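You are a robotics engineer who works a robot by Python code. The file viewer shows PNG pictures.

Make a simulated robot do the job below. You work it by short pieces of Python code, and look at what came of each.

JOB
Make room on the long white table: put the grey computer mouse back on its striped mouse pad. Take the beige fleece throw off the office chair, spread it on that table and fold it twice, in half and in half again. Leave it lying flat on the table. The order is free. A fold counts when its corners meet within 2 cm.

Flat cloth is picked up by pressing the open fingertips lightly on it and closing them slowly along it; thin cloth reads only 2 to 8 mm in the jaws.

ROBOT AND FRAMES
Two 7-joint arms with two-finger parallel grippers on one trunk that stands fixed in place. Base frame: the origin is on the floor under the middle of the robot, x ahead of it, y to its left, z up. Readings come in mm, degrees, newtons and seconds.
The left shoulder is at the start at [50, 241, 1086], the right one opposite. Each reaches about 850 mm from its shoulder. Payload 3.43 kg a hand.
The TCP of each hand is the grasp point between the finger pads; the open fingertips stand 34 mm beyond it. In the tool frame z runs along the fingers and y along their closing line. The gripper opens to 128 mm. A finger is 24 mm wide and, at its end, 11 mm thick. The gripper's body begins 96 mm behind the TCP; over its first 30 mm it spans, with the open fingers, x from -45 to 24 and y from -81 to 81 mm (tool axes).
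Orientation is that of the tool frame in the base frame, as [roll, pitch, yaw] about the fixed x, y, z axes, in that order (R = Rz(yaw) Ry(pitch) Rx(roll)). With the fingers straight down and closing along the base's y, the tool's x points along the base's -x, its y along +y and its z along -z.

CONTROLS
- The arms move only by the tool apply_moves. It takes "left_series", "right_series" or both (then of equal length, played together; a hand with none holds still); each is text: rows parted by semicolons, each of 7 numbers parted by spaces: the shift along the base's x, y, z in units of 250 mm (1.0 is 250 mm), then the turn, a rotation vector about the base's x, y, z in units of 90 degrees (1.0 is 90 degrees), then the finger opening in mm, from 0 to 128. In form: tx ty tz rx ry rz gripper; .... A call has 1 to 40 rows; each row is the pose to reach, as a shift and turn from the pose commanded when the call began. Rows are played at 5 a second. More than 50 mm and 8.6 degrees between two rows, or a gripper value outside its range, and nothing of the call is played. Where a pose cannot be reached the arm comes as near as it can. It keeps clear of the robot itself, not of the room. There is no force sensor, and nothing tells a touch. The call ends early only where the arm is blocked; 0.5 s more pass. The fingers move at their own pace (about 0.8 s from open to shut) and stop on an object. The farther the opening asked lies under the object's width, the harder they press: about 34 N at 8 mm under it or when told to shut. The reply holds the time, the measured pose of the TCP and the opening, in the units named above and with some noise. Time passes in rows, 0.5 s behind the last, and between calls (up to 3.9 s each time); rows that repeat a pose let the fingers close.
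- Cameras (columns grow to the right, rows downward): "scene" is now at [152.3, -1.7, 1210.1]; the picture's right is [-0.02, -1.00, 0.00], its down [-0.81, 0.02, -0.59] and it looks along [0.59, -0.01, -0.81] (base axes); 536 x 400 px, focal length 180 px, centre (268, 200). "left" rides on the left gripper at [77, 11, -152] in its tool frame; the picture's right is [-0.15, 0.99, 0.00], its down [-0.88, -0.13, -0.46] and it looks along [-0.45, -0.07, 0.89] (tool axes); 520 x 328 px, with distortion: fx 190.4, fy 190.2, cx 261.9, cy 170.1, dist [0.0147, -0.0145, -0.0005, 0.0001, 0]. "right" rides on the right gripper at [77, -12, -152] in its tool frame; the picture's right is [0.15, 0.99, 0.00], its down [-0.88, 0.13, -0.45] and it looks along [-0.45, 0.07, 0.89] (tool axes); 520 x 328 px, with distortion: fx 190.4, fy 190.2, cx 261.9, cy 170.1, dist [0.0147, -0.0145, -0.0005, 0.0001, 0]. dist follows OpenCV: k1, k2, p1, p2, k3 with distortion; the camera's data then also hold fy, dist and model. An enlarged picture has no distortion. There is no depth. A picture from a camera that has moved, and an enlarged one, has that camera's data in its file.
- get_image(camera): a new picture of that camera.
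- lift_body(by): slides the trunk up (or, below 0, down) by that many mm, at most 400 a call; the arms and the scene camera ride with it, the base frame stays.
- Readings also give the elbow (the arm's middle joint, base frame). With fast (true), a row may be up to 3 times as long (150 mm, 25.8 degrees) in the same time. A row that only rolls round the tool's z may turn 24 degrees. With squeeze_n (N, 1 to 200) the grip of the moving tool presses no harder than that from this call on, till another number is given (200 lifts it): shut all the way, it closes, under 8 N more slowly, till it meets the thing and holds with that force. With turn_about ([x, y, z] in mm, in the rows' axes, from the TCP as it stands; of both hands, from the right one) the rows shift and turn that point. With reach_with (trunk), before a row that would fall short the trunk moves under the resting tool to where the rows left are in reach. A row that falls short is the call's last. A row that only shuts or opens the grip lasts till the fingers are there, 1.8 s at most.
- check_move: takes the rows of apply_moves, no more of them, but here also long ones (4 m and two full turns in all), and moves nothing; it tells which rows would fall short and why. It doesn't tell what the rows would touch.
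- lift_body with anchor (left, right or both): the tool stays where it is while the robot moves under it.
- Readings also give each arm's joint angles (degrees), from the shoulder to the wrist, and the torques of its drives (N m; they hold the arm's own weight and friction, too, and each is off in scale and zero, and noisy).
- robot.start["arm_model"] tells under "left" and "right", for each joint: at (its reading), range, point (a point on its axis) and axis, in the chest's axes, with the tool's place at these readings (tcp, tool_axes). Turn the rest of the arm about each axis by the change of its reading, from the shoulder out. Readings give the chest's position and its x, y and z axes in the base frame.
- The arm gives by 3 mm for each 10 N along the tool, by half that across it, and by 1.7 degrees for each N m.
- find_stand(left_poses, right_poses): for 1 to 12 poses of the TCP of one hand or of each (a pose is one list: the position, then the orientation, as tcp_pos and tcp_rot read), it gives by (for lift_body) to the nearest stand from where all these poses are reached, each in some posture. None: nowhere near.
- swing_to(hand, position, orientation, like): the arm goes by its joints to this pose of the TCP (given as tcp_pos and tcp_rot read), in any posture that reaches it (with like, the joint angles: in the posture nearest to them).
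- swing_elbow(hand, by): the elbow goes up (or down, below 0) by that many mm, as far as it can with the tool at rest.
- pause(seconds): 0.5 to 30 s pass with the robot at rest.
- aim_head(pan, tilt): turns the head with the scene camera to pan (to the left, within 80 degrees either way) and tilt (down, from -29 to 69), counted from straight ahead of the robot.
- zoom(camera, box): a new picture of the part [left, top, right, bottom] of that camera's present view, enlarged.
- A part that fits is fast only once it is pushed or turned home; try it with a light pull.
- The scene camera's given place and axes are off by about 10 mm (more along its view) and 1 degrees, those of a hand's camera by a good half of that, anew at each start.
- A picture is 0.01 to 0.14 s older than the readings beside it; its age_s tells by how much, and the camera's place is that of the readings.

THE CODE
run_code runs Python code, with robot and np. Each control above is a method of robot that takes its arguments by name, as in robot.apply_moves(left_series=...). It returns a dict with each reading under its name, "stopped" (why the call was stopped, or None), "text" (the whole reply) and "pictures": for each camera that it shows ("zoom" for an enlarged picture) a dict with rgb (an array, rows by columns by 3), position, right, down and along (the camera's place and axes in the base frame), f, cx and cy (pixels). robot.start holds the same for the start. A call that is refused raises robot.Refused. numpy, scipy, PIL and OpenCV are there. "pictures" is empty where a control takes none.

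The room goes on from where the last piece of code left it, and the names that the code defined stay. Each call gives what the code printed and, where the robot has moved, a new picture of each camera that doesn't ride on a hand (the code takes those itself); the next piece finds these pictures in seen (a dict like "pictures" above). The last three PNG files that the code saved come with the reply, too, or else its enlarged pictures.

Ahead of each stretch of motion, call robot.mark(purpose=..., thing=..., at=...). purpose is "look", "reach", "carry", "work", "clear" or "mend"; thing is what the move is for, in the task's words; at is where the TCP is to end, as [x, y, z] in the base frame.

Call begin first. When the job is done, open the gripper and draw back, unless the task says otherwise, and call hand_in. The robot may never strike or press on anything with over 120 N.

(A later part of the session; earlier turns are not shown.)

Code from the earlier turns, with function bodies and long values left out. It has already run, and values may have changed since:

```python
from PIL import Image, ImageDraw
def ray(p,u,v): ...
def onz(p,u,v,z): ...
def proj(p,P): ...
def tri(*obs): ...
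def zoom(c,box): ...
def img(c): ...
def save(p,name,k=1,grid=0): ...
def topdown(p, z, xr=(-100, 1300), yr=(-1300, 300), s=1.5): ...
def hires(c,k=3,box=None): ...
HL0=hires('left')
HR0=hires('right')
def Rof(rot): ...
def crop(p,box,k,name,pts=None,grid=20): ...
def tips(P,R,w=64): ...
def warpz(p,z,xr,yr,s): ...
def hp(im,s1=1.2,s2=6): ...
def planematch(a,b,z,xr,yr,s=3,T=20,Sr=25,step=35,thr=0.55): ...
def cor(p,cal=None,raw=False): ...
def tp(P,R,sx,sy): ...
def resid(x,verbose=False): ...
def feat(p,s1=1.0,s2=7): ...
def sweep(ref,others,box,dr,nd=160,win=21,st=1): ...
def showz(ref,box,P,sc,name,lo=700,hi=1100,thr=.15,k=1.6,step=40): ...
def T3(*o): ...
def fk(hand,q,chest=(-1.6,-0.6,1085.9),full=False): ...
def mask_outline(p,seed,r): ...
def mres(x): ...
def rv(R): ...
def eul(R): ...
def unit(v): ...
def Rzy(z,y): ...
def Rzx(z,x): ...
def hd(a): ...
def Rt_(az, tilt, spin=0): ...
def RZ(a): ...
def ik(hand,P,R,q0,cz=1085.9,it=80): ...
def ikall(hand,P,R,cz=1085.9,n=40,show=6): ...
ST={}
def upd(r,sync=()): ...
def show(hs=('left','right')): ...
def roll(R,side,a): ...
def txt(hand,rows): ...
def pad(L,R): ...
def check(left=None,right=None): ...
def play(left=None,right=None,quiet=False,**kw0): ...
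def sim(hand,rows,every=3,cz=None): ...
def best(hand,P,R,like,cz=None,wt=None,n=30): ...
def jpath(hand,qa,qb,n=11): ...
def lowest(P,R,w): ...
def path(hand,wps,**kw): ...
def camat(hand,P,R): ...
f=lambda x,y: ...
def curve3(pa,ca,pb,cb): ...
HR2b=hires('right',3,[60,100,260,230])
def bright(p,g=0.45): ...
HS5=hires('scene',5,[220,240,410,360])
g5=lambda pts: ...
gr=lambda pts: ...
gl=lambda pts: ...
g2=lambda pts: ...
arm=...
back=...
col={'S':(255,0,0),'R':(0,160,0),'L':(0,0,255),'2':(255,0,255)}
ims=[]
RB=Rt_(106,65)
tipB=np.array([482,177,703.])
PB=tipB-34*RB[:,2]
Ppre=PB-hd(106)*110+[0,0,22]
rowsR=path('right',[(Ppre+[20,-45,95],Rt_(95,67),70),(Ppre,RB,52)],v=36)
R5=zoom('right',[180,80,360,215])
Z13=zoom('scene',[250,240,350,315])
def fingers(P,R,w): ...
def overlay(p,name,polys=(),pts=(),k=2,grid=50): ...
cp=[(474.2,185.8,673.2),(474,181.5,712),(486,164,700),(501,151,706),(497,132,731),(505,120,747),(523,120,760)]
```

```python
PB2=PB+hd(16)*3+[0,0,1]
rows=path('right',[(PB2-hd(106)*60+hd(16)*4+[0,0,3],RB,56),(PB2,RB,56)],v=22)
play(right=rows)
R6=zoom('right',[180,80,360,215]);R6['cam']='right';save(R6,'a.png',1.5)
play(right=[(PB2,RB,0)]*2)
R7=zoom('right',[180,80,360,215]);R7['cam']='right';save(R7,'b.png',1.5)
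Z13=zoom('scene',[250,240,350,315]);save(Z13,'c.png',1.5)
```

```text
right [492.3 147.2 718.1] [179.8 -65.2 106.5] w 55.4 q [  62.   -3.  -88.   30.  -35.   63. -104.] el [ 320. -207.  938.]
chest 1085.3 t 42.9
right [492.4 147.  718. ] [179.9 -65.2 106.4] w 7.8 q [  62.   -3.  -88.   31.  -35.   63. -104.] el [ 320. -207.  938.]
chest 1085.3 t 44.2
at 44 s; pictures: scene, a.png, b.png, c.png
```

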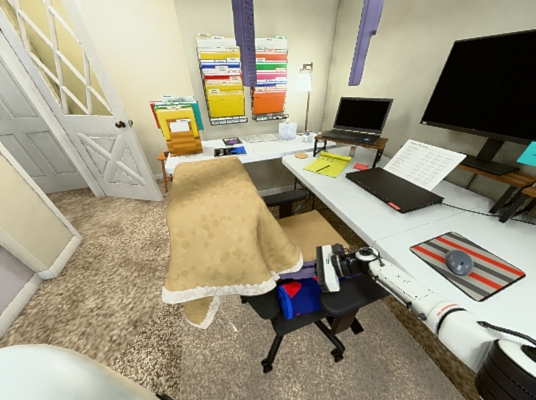

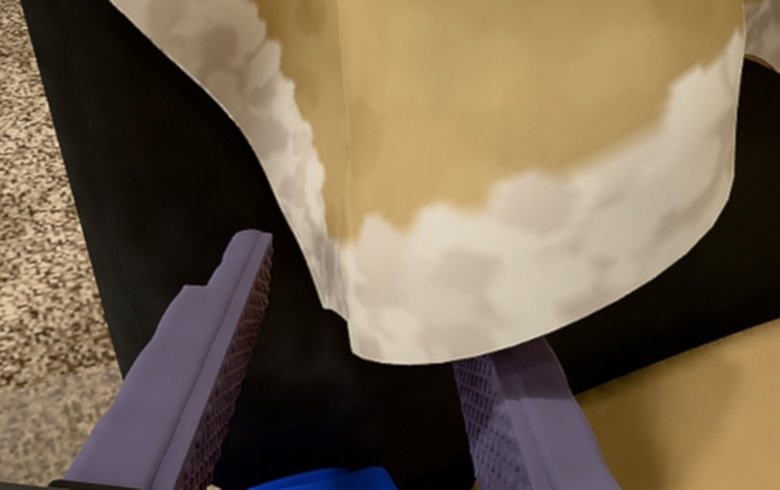

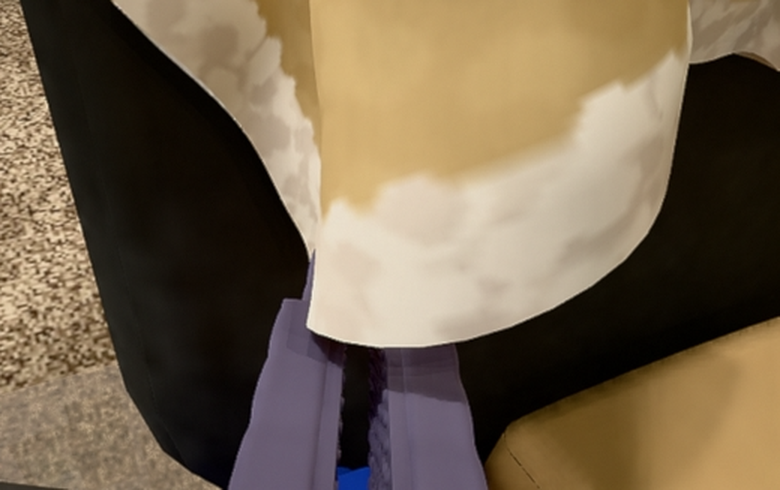

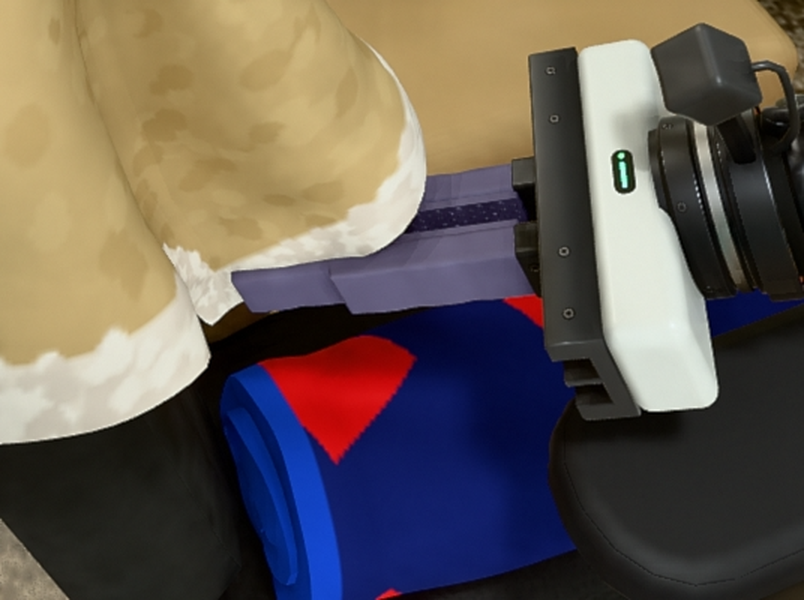

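```python
PLw=np.array([590,300,1400.]);RLw=Rt_(-15,88)
qL=best('left',PLw,RLw,[135,55,-105,95,10,-25,-85]);print(np.round(qL));jpath('left',ST['left']['q'],qL,7)
wp=[((508,100,790),Rt_(105,68,0),0),((505,40,980),Rt_(104,80,55),0),((480,-40,1230),Rt_(100,100,145),0),((445,-140,1470),Rt_(80,115,180),0),((400,-280,1706),Rt_(30,128,180),0)]
rowsR=path('right',wp,v=40,w=8);sim('right',rowsR,3);check(right=rowsR)
```

```text
[ 140.   58.  -96.   88.   84.  -44. -153.]
[ 417.  136. 1267.] dev 0 z [ 0. -0. -1.] el [ 191.  272. 1360.] wr [ 417.  136. 1503.]
[ 443.   36. 1297.] dev 103 z [ 0.07 -0.59 -0.8 ] el [ 198.  315. 1347.] wr [ 426.  176. 1486.]
[ 457.   -9. 1401.] dev 201 z [ 0.13 -0.95 -0.29] el [ 201.  356. 1330.] wr [ 427.  215. 1469.]
[ 491.   35. 1512.] dev 254 z [ 0.3  -0.92  0.25] el [ 200.  396. 1308.] wr [ 421.  253. 1453.]
[ 545.  140. 1557.] dev 224 z [ 0.58 -0.64  0.51] el [ 194.  432. 1282.] wr [ 408.  290. 1438.]
[ 591.  242. 1510.] dev 123 z [ 0.86 -0.35  0.37] el [ 182.  465. 1254.] wr [ 388.  326. 1423.]
[ 590.  300. 1400.] dev 0 z [ 0.97 -0.26 -0.03] el [ 166.  493. 1223.] wr [ 362.  361. 1408.]
0 [497. 137. 734.] [  63.    1.  -88.   36.  -35.   62. -102.] 0.0 0.0 [ 325. -225.  944.]
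3 [508.  85. 827.] [ 70.  15. -87.  54. -30.  63. -85.] 0.0 0.0 [ 335. -303.  981.]
6 [507.  60. 909.] [ 76.  22. -88.  63. -22.  63. -59.] 0.0 0.0 [ 334. -341. 1016.]
9 [505.  39. 984.] [ 83.  29. -89.  71. -14.  62. -34.] 0.0 0.0 [ 328. -373. 1049.]
12 [ 501.   19. 1048.] [ 88.  31. -91.  71.  -5.  66. -11.] 0.0 0.0 [ 324. -384. 1076.]
15 [ 495.    1. 1107.] [ 93.  34. -92.  74.   4.  67.  12.] 0.0 0.0 [ 315. -400. 1099.]
18 [ 487.  -19. 1169.] [ 99.  39. -94.  79.  13.  64.  36.] 0.0 0.0 [ 298. -422. 1124.]
21 [ 477.  -48. 1251.] [108.  45. -96.  84.  21.  58.  60.] 0.0 0.0 [ 270. -448. 1155.]
24 [ 462.  -91. 1360.] [119.  52. -95.  89.  29.  49.  80.] 0.0 0.0 [ 229. -475. 1183.]
27 [ 445. -139. 1468.] [134.  56. -99.  87.  30.  40. 105.] 0.0 0.0 [ 188. -486. 1217.]
30 [ 427. -194. 1571.] [ 155.   56. -108.   85.   19.   22.  119.] 0.0 0.0 [ 133. -489. 1254.]
33 [ 408. -256. 1671.] [ 170.   49. -115.   74.  -29.   13.  165.] 0.0 0.0 [  94. -465. 1296.]
34 [ 402. -272. 1695.] [ 170.   47. -114.   68.  -39.   15.  172.] 3.9 1.1 [  96. -455. 1307.]
35 [ 400. -280. 1706.] [ 170.   45. -113.   65.  -40.   17.  172.] 6.4 1.7 [  97. -448. 1312.]
check 36 : right hand would fall short: row 35, 36 (row 35: joint 1, 7 at its end (1 is at the shoulder); short by 17.0 mm and 3.0 degrees; another posture of the arm reaches the last pose; with reach_with the robot looks for a place from which the rows are in reach)
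at 44 s; pictures: scene
```

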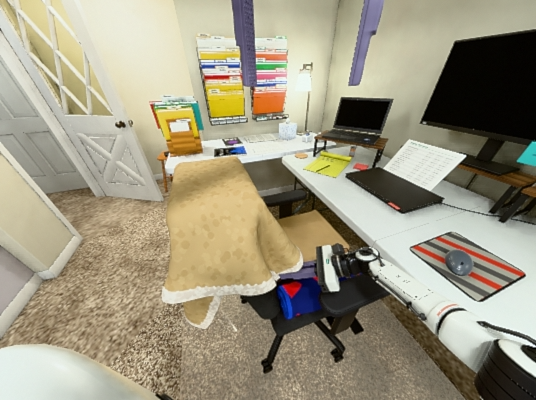

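```python
PLw=np.array([590,290,1390.]);RLw=Rt_(-22,78)
qL=best('left',PLw,RLw,[135,55,-105,95,30,-30,-100]);print(np.round(qL))
robot.mark(purpose="reach",thing="beige fleece throw (second corner)",at=PLw.tolist())
try:
    r=robot.swing_to(hand='left',position=PLw.tolist(),orientation=eul(RLw).tolist(),like=qL.tolist())
    upd(r,('left',));show(['left']);print(r['stopped'])
    robot.mark(purpose="carry",thing="beige fleece throw",at=[400,-280,1850])
    rowsR=path('right',wp[:3],v=40,w=8)
    play(right=rowsR)
    R8=img('right');R8['cam']='right';save(R8,'a.png',2)
except robot.Refused as e: print(e)
```

```text
[ 131.   53.  -79.   77.   95.  -59. -170.]
it found no way there; nothing moved
at 44 s; pictures: scene
```

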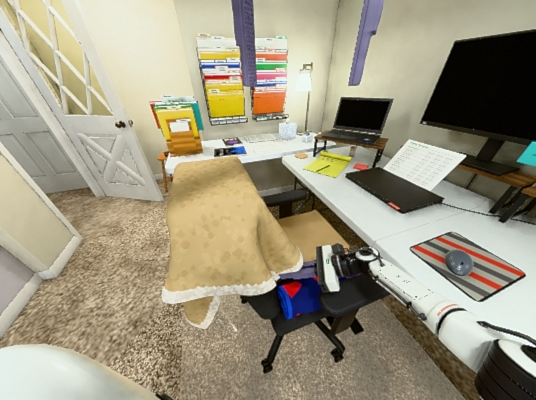

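```python
PLw=np.array([600,310,1380.]);RLw=Rt_(-25,75)
qL=best('left',PLw,RLw,[135,55,-90,80,-80,55,10]);print(np.round(qL));jpath('left',ST['left']['q'],qL,7)
def jrows(hand,qa,qb,n=6,g=None):
    return [(*fk(hand,qa+(qb-qa)*t,(-1.6,-.6,ST['cz'])),g) for t in np.linspace(0,1,n+1)[1:]]
rowsL=path('left',[(PLw,RLw,128)],w=8);sim('left',rowsL,4);check(left=rowsL)
```

```text
[135.  53. -88.  70. -73.  59.  -1.]
[ 417.  136. 1267.] dev 0 z [ 0. -0. -1.] el [ 191.  272. 1360.] wr [ 417.  136. 1503.]
[ 460.  147. 1261.] dev 30 z [ 0.14 -0.12 -0.98] el [ 202.  310. 1346.] wr [ 428.  176. 1493.]
[ 500.  161. 1265.] dev 52 z [ 0.29 -0.24 -0.93] el [ 210.  347. 1328.] wr [ 433.  218. 1484.]
[ 538.  180. 1279.] dev 63 z [ 0.45 -0.35 -0.82] el [ 213.  383. 1307.] wr [ 432.  262. 1474.]
[ 569.  210. 1305.] dev 60 z [ 0.61 -0.42 -0.67] el [ 212.  417. 1283.] wr [ 426.  309. 1464.]
[ 592.  253. 1339.] dev 40 z [ 0.76 -0.44 -0.48] el [ 205.  448. 1256.] wr [ 413.  357. 1453.]
[ 600.  310. 1380.] dev 0 z [ 0.88 -0.41 -0.26] el [ 193.  476. 1228.] wr [ 393.  406. 1441.]
0 [ 424.  141. 1270.] [ 155.    8. -134.   49.  -24.  115. -146.] 0.1 0.0 [ 192.  271. 1359.]
4 [ 459.  174. 1292.] [ 151.   13. -142.   37.   -9.  114. -130.] 0.0 0.0 [ 211.  301. 1343.]
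8 [ 494.  208. 1314.] [ 151.   22. -145.   38.   -1.  104. -109.] 0.0 0.0 [ 205.  348. 1331.]
12 [ 529.  242. 1336.] [ 156.   32. -147.   49.    1.   84.  -87.] 0.0 0.0 [ 172.  397. 1323.]
16 [ 564.  275. 1358.] [ 162.   40. -147.   62.   -5.   61.  -61.] 0.0 0.0 [ 139.  432. 1313.]
20 [ 597.  307. 1378.] [ 166.   42. -147.   70.  -22.   42.  -26.] 0.0 0.0 [ 123.  439. 1312.]
21 [ 600.  310. 1380.] [ 166.   42. -147.   70.  -24.   40.  -22.] 0.0 0.0 [ 123.  438. 1313.]
check 22 : every row is in reach
at 44 s; pictures: scene
```

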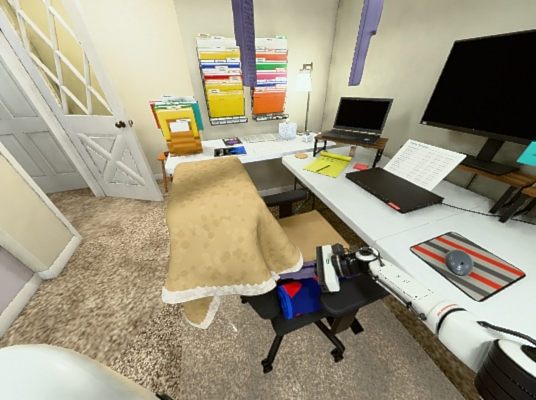

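```python
robot.mark(purpose="carry",thing="beige fleece throw",at=[400,-280,1850])
rowsR=path('right',wp[:3],v=40,w=8)
r=check(left=rowsL,right=rowsR)
if 'every row' in r['text']:
    play(left=rowsL,right=rowsR)
    R8=img('right');R8['cam']='right';save(R8,'a.png',2)
    L8=img('left');save(L8,'b.png',2)
```

```text
check 23 : every row is in reach
left [ 598.8  312.1 1381.5] [179.7 -75.1 -24.9] w 127.9 q [ 152.   51. -118.   71.  -54.   49.   -7.] el [ 156.  470. 1266.]
right [ 479.9  -39.8 1229.8] [-72.7  53.6  24. ] w 7.5 q [ 109.   44. -100.   84.   22.   61.   54.] el [ 279. -443. 1161.]
chest 1085.9 t 49.4
at 50 s; pictures: scene, a.png, b.png
```

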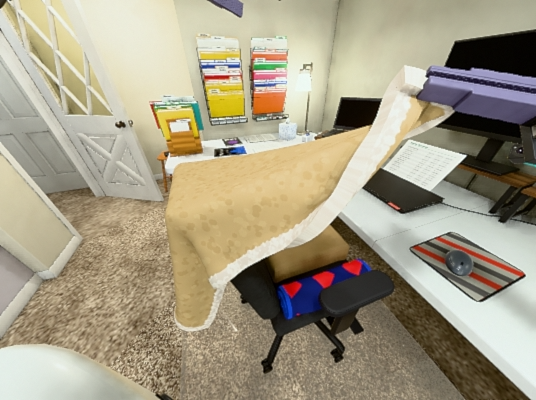

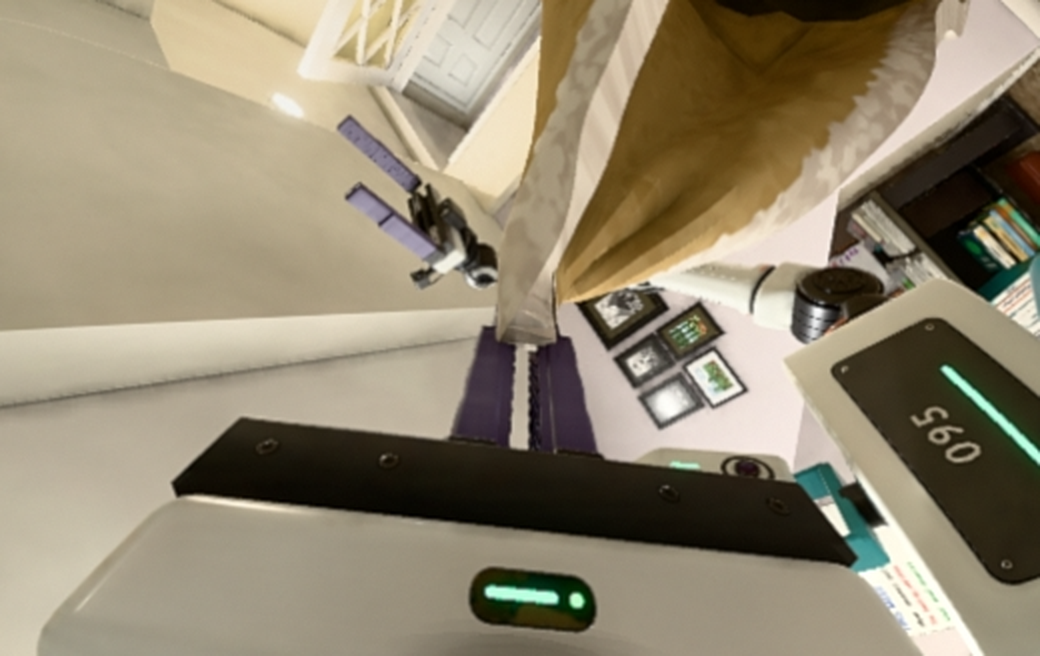

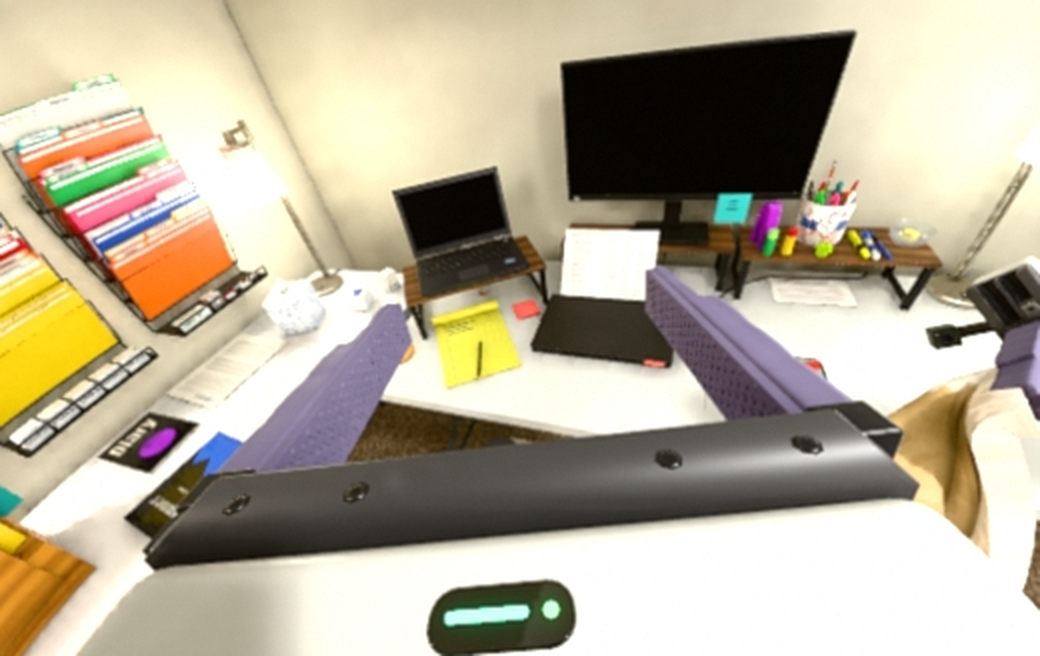

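```python
rowsR=path('right',[((445,-140,1470),Rt_(78,115,175),0)],v=40,w=8)
play(right=rowsR)
r=robot.lift_body(by=140);upd(r,('left','right'));show()
R8=img('right');R8['cam']='right';save(R8,'a.png',2)
```

```text
right [ 445.1 -140.9 1470.2] [-10.4  64.5  66.6] w 7.5 q [ 138.   56. -102.   88.   32.   38.   99.] el [ 179. -490. 1222.]
chest 1085.5 t 55.1
left [ 600.1  310.3 1518.6] [-180.   -75.1  -25.1] w 127.9 q [ 152.   51. -118.   71.  -54.   49.   -7.] el [ 157.  469. 1406.]
right [ 445.2 -141.2 1608.9] [-11.   64.6  65.7] w 7.5 q [ 137.   57. -102.   89.   31.   37.   99.] el [ 179. -487. 1360.]
chest 1226.6 t 57.4
at 57 s; pictures: scene, a.png
```

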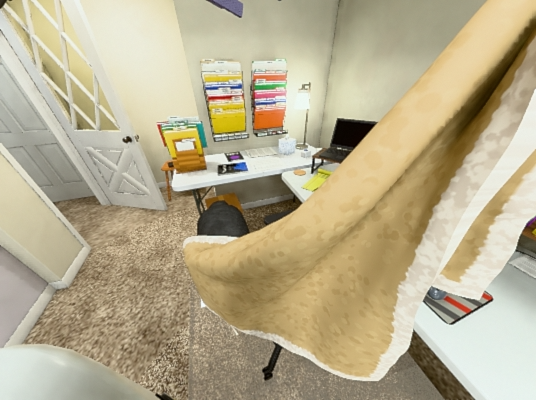

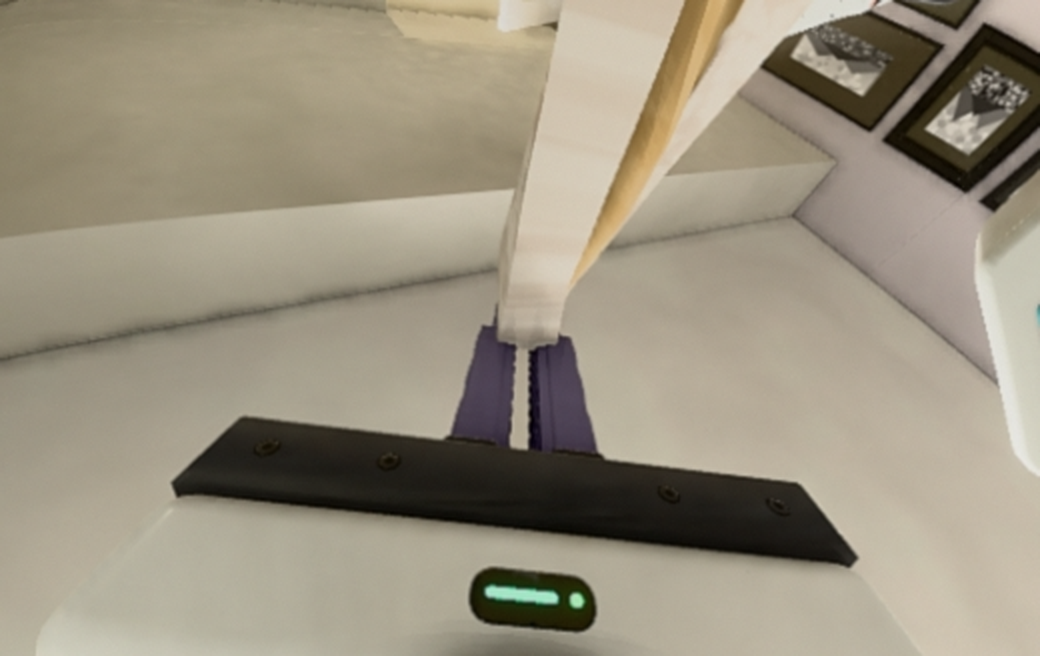

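```python
PH=np.array([430,-290,1830.]);RH=Rt_(-10,112,180)
qq=best('right',PH,RH,[150,48,-100,65,45,-35,90]);print(np.round(qq));jpath('right',ST['right']['q'],qq,7)
robot.mark(purpose="carry",thing="beige fleece throw",at=PH.tolist())
try:
    r=robot.swing_to(hand='right',position=PH.tolist(),orientation=eul(RH).tolist(),like=qq.tolist())
    upd(r,('right',));show();print(r['stopped'])
    r=robot.aim_head(pan=-35,tilt=20)
except robot.Refused as e: print(e)
```

```text
[ 168.   32. -101.   63.   65.  -58.   41.]
[ 444. -142. 1610.] dev 0 z [0.19 0.89 0.42] el [ 178. -490. 1361.] wr [ 399. -351. 1510.]
[ 473. -159. 1682.] dev 41 z [0.38 0.75 0.53] el [ 176. -476. 1386.] wr [ 382. -338. 1556.]
[ 489. -186. 1742.] dev 64 z [0.55 0.58 0.61] el [ 171. -460. 1410.] wr [ 360. -323. 1599.]
[ 492. -216. 1789.] dev 69 z [0.68 0.38 0.63] el [ 161. -443. 1434.] wr [ 331. -307. 1641.]
[ 482. -247. 1819.] dev 59 z [0.78 0.18 0.59] el [ 148. -426. 1456.] wr [ 297. -289. 1679.]
[ 462. -272. 1832.] dev 35 z [ 0.86 -0.    0.51] el [ 131. -407. 1476.] wr [ 258. -271. 1713.]
[ 430. -290. 1830.] dev 0 z [ 0.91 -0.16  0.37] el [ 111. -387. 1494.] wr [ 214. -252. 1742.]
it found no way there; nothing moved
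at 57 s; pictures: scene
```

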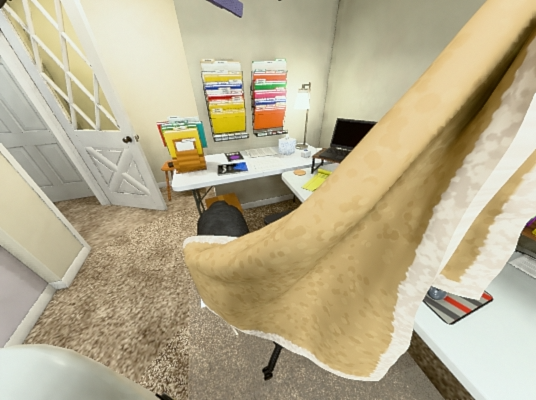

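```python
PH=np.array([450,-310,1820.]);RH=Rt_(-5,122,180)
qq=best('right',PH,RH,[150,45,-95,60,45,-35,70]);print(np.round(qq))
w_=jrows('right',ST['right']['q'],qq,6,0);w_[-1]=(PH,RH,0)
rowsR=path('right',w_,v=35,w=7);sim('right',rowsR,1);r=check(right=rowsR)
```

```text
[161.  42. -98.  74.  51. -46.  51.]
0 [ 450. -144. 1622.] [ 138.   56. -101.   88.   32.   34.   98.] 0.0 0.0 [ 179. -488. 1364.]
1 [ 460. -151. 1646.] [ 139.   55. -100.   87.   32.   28.   96.] 0.0 0.0 [ 178. -485. 1370.]
2 [ 468. -160. 1670.] [140.  54. -99.  86.  32.  22.  93.] 0.0 0.0 [ 178. -482. 1376.]
3 [ 475. -170. 1693.] [142.  53. -98.  85.  31.  16.  92.] 0.0 0.0 [ 176. -478. 1383.]
4 [ 481. -182. 1715.] [143.  52. -98.  84.  30.   9.  90.] 0.0 0.0 [ 174. -474. 1390.]
5 [ 484. -195. 1736.] [146.  51. -99.  83.  29.   3.  90.] 0.0 0.0 [ 168. -469. 1401.]
6 [ 486. -210. 1755.] [ 150.   49. -102.   81.   28.   -2.   90.] 0.0 0.0 [ 160. -464. 1413.]
7 [ 486. -226. 1772.] [ 156.   47. -108.   80.   29.   -7.   90.] 0.0 0.0 [ 145. -457. 1429.]
8 [ 483. -242. 1788.] [ 162.   45. -114.   79.   32.  -12.   89.] 0.0 0.0 [ 129. -448. 1444.]
9 [ 479. -259. 1800.] [ 168.   42. -122.   78.   38.  -16.   87.] 0.0 0.0 [ 108. -437. 1461.]
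10 [ 472. -276. 1810.] [ 170.   41. -120.   76.   47.  -23.   75.] 0.0 0.0 [ 103. -432. 1466.]
11 [ 463. -292. 1816.] [ 170.   41. -117.   75.   53.  -31.   64.] 0.0 0.0 [ 102. -430. 1468.]
12 [ 454. -304. 1819.] [ 170.   40. -114.   74.   56.  -37.   59.] 0.0 0.0 [ 100. -427. 1471.]
13 [ 450. -310. 1820.] [ 170.   40. -113.   74.   56.  -40.   57.] 0.0 0.0 [ 100. -426. 1472.]
check 14 : every row is in reach
at 59 s; pictures: scene
```

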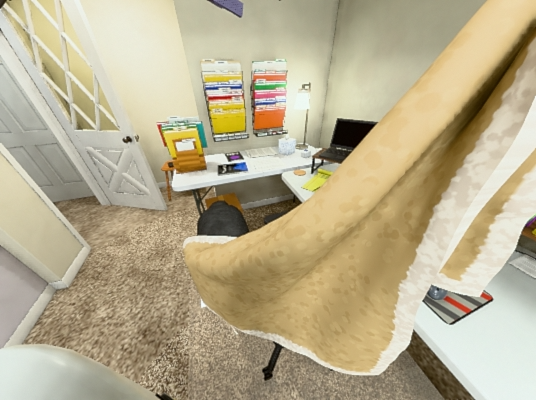

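```python
play(right=rowsR)
r=robot.aim_head(pan=-35,tilt=25);upd(r)
L8=img('left');save(L8,'b.png',2)
```

```text
right [ 450.  -309.6 1819.7] [ 0.7 58.6 -4.5] w 7.5 q [ 169.   40. -111.   73.   57.  -42.   55.] el [ 106. -424. 1471.]
chest 1225.5 t 62.7
at 64 s; pictures: scene, b.png
```

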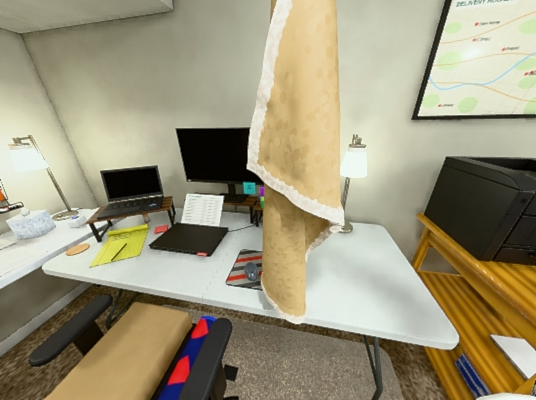

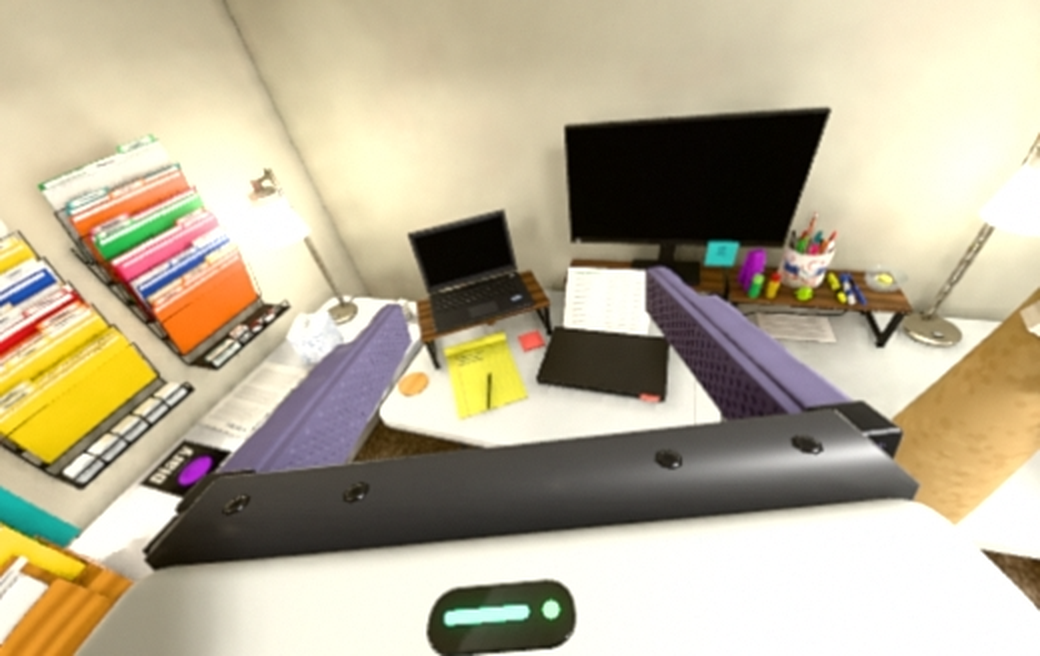

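```python
a=img('scene')
HS6=hires('scene',3,[180,0,400,340]);save(HS6,'a.png',1.2,50)
R9=img('right');R9['cam']='right';save(R9,'b.png',2,50)
print(HS6['position'])
```

```text
[ 157.   -60.8 1398.3]
at 70 s; pictures: a.png, b.png
```

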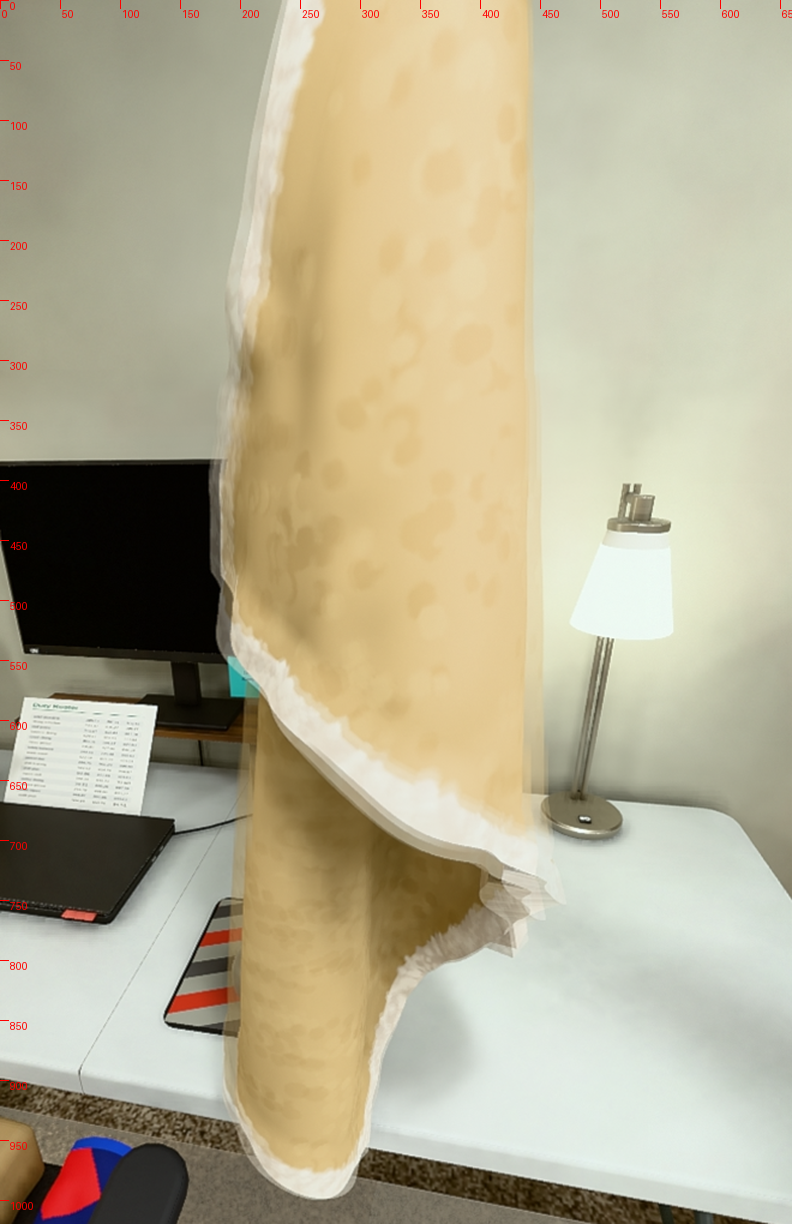

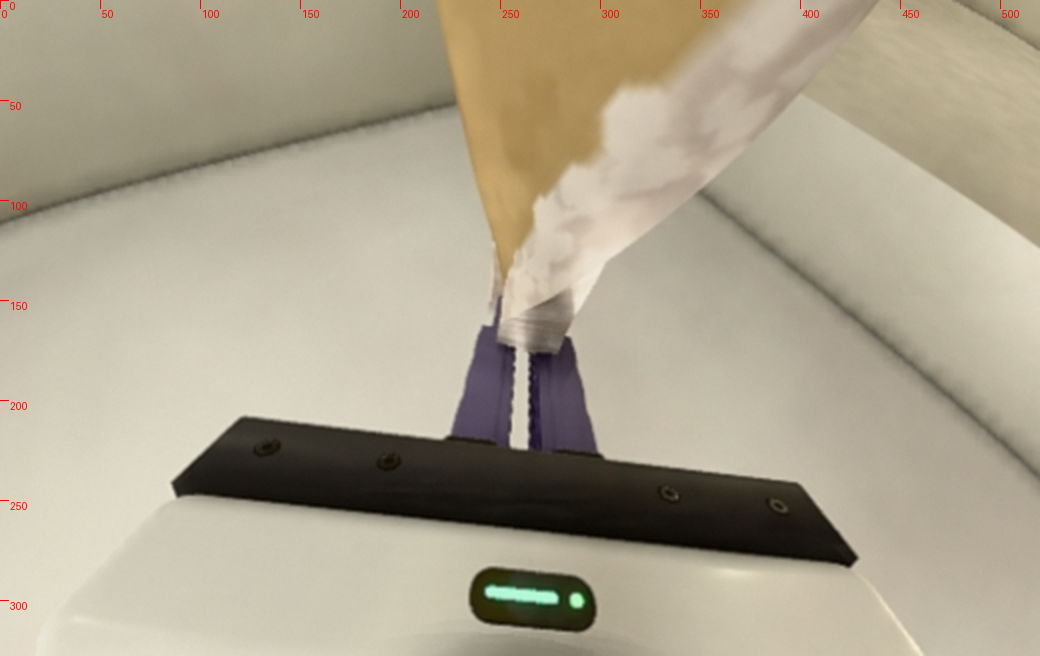

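```python
PL=np.array([470,10,1300.]);RL=Rt_(-88,80)
rowsL=path('left',[(PL,RL,100)]);sim('left',rowsL,3);r=check(left=rowsL)
if 'every row' in r['text']:
    robot.mark(purpose="reach",thing="beige fleece throw (second corner)",at=[450,-220,1270])
    play(left=rowsL)
```

```text
0 [ 593.  295. 1507.] [ 151.   53. -117.   74.  -52.   48.   -8.] 0.0 0.0 [ 154.  476. 1398.]
3 [ 553.  201. 1439.] [ 141.   60. -109.   90.  -40.   42.  -22.] 0.0 0.0 [ 163.  498. 1356.]
6 [ 512.  107. 1371.] [124.  59. -99.  98. -25.  39. -42.] 0.0 0.0 [ 199.  495. 1323.]
9 [ 475.   21. 1308.] [108.  50. -91.  99. -16.  41. -61.] 0.0 0.0 [ 253.  465. 1291.]
10 [ 470.   10. 1300.] [106.  48. -90.  98. -15.  42. -63.] 0.0 0.0 [ 261.  459. 1286.]
check 11 : every row is in reach
left [ 469.5    9.9 1302. ] [-178.7  -79.9  -89.2] w 99.9 q [106.  49. -90.  99. -16.  41. -62.] el [ 261.  462. 1287.]
chest 1225.3 t 76.4
at 76 s; pictures: scene
```

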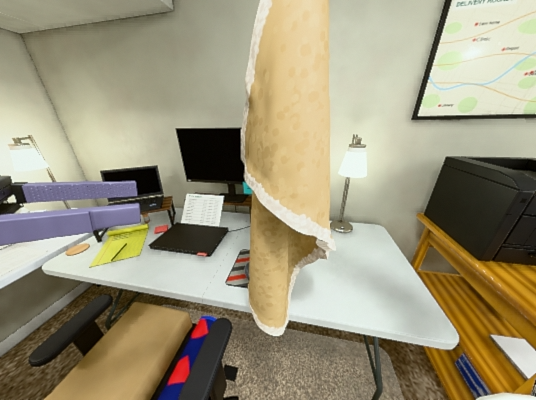

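```python
L9=img('left');L9['cam']='left';S9=zoom('scene',[130,40,430,340]);S9['cam']='scene';S10=zoom('scene',[205,120,315,210]);S10['cam']='scene'
save(L9,'a.png',2.5,50);save(S9,'b.png',2.5,50);save(S10,'c.png',2,50)
```

```text
at 78 s; pictures: a.png, b.png, c.png
```

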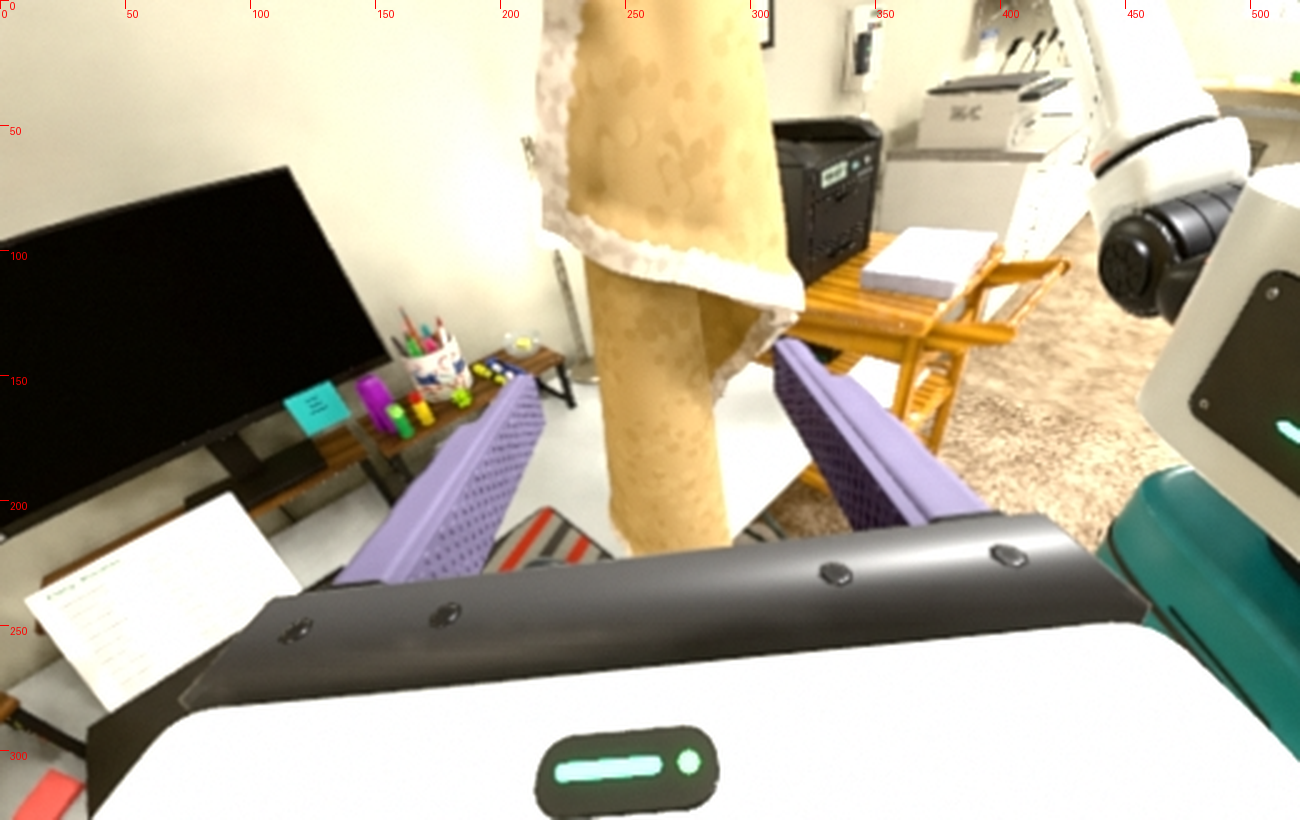

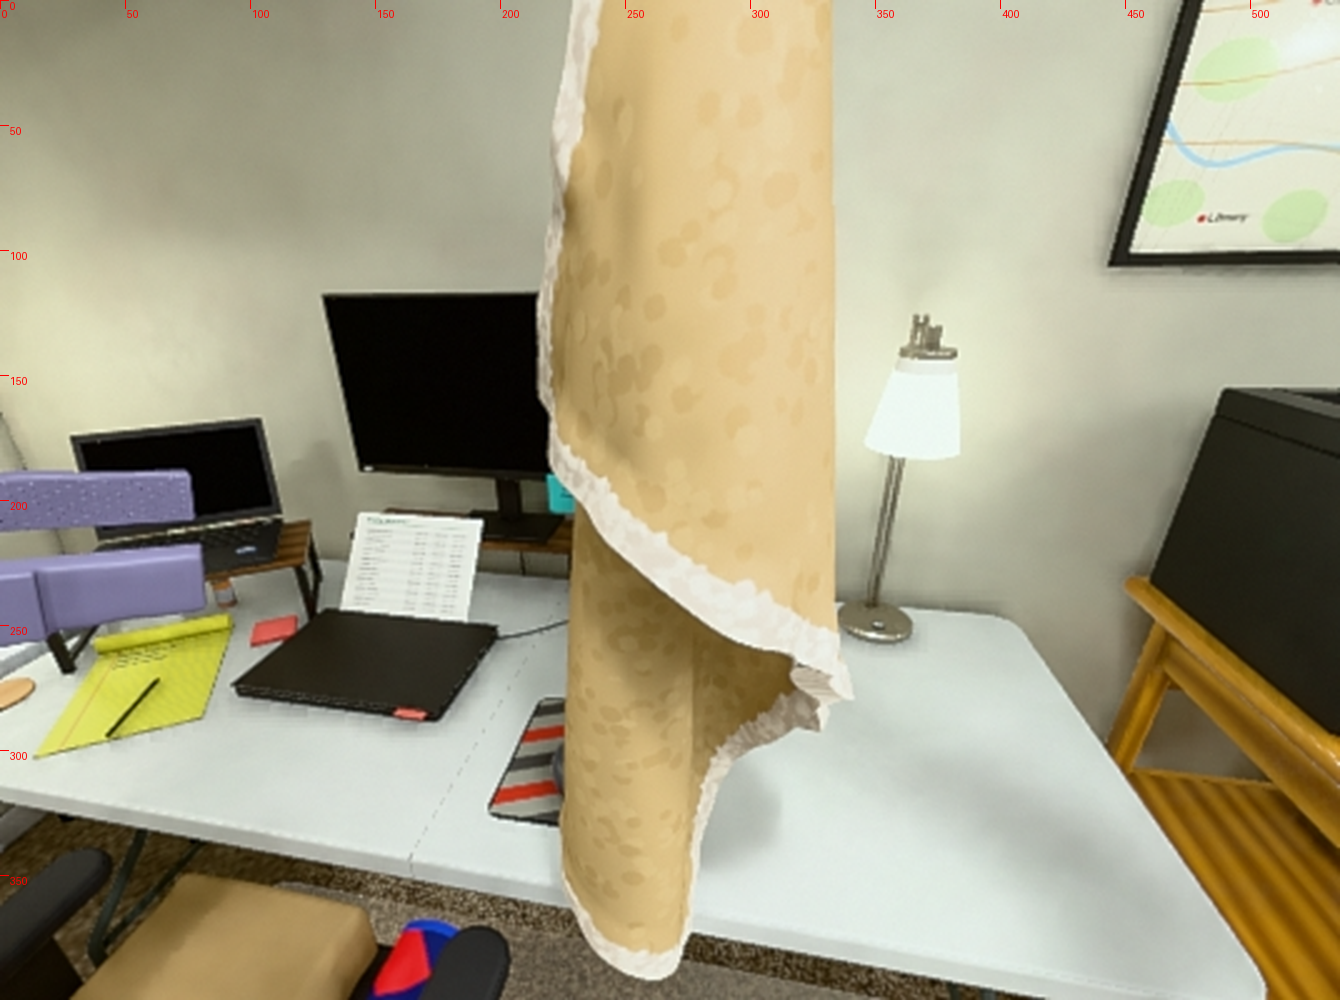

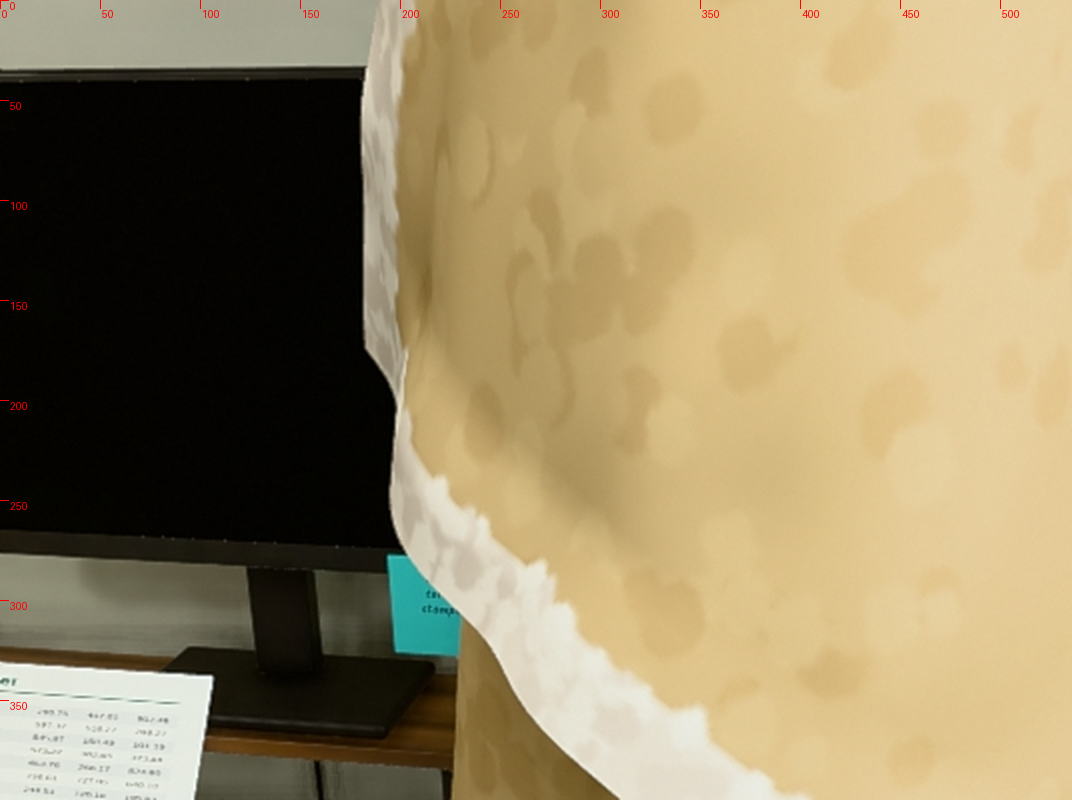

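```python
L10=zoom('left',[185,30,325,130]);L10['cam']='left';S10=zoom('scene',[205,120,315,210]);S10['cam']='scene'
save(L10,'a.png',2,50);save(S10,'b.png',2,50)
print(T3((L9,217,92),(S9,216,158)),T3((L9,321,123),(S9,341,279)))
box=(150,0,536,400)
P,sc=sweep(S10,[L10],box,(200,550),nd=200,win=25)
showz(S10,box,P,sc,'c.png',lo=1150,hi=1450,thr=.3,k=2,step=30)
```

```text
(array([ 559.3 , -239.19, 1313.41]), [1.1, 1.1]) (array([ 330.29, -325.12, 1167.53]), [10.7, 10.7])
at 78 s; pictures: a.png, b.png, c.png
```

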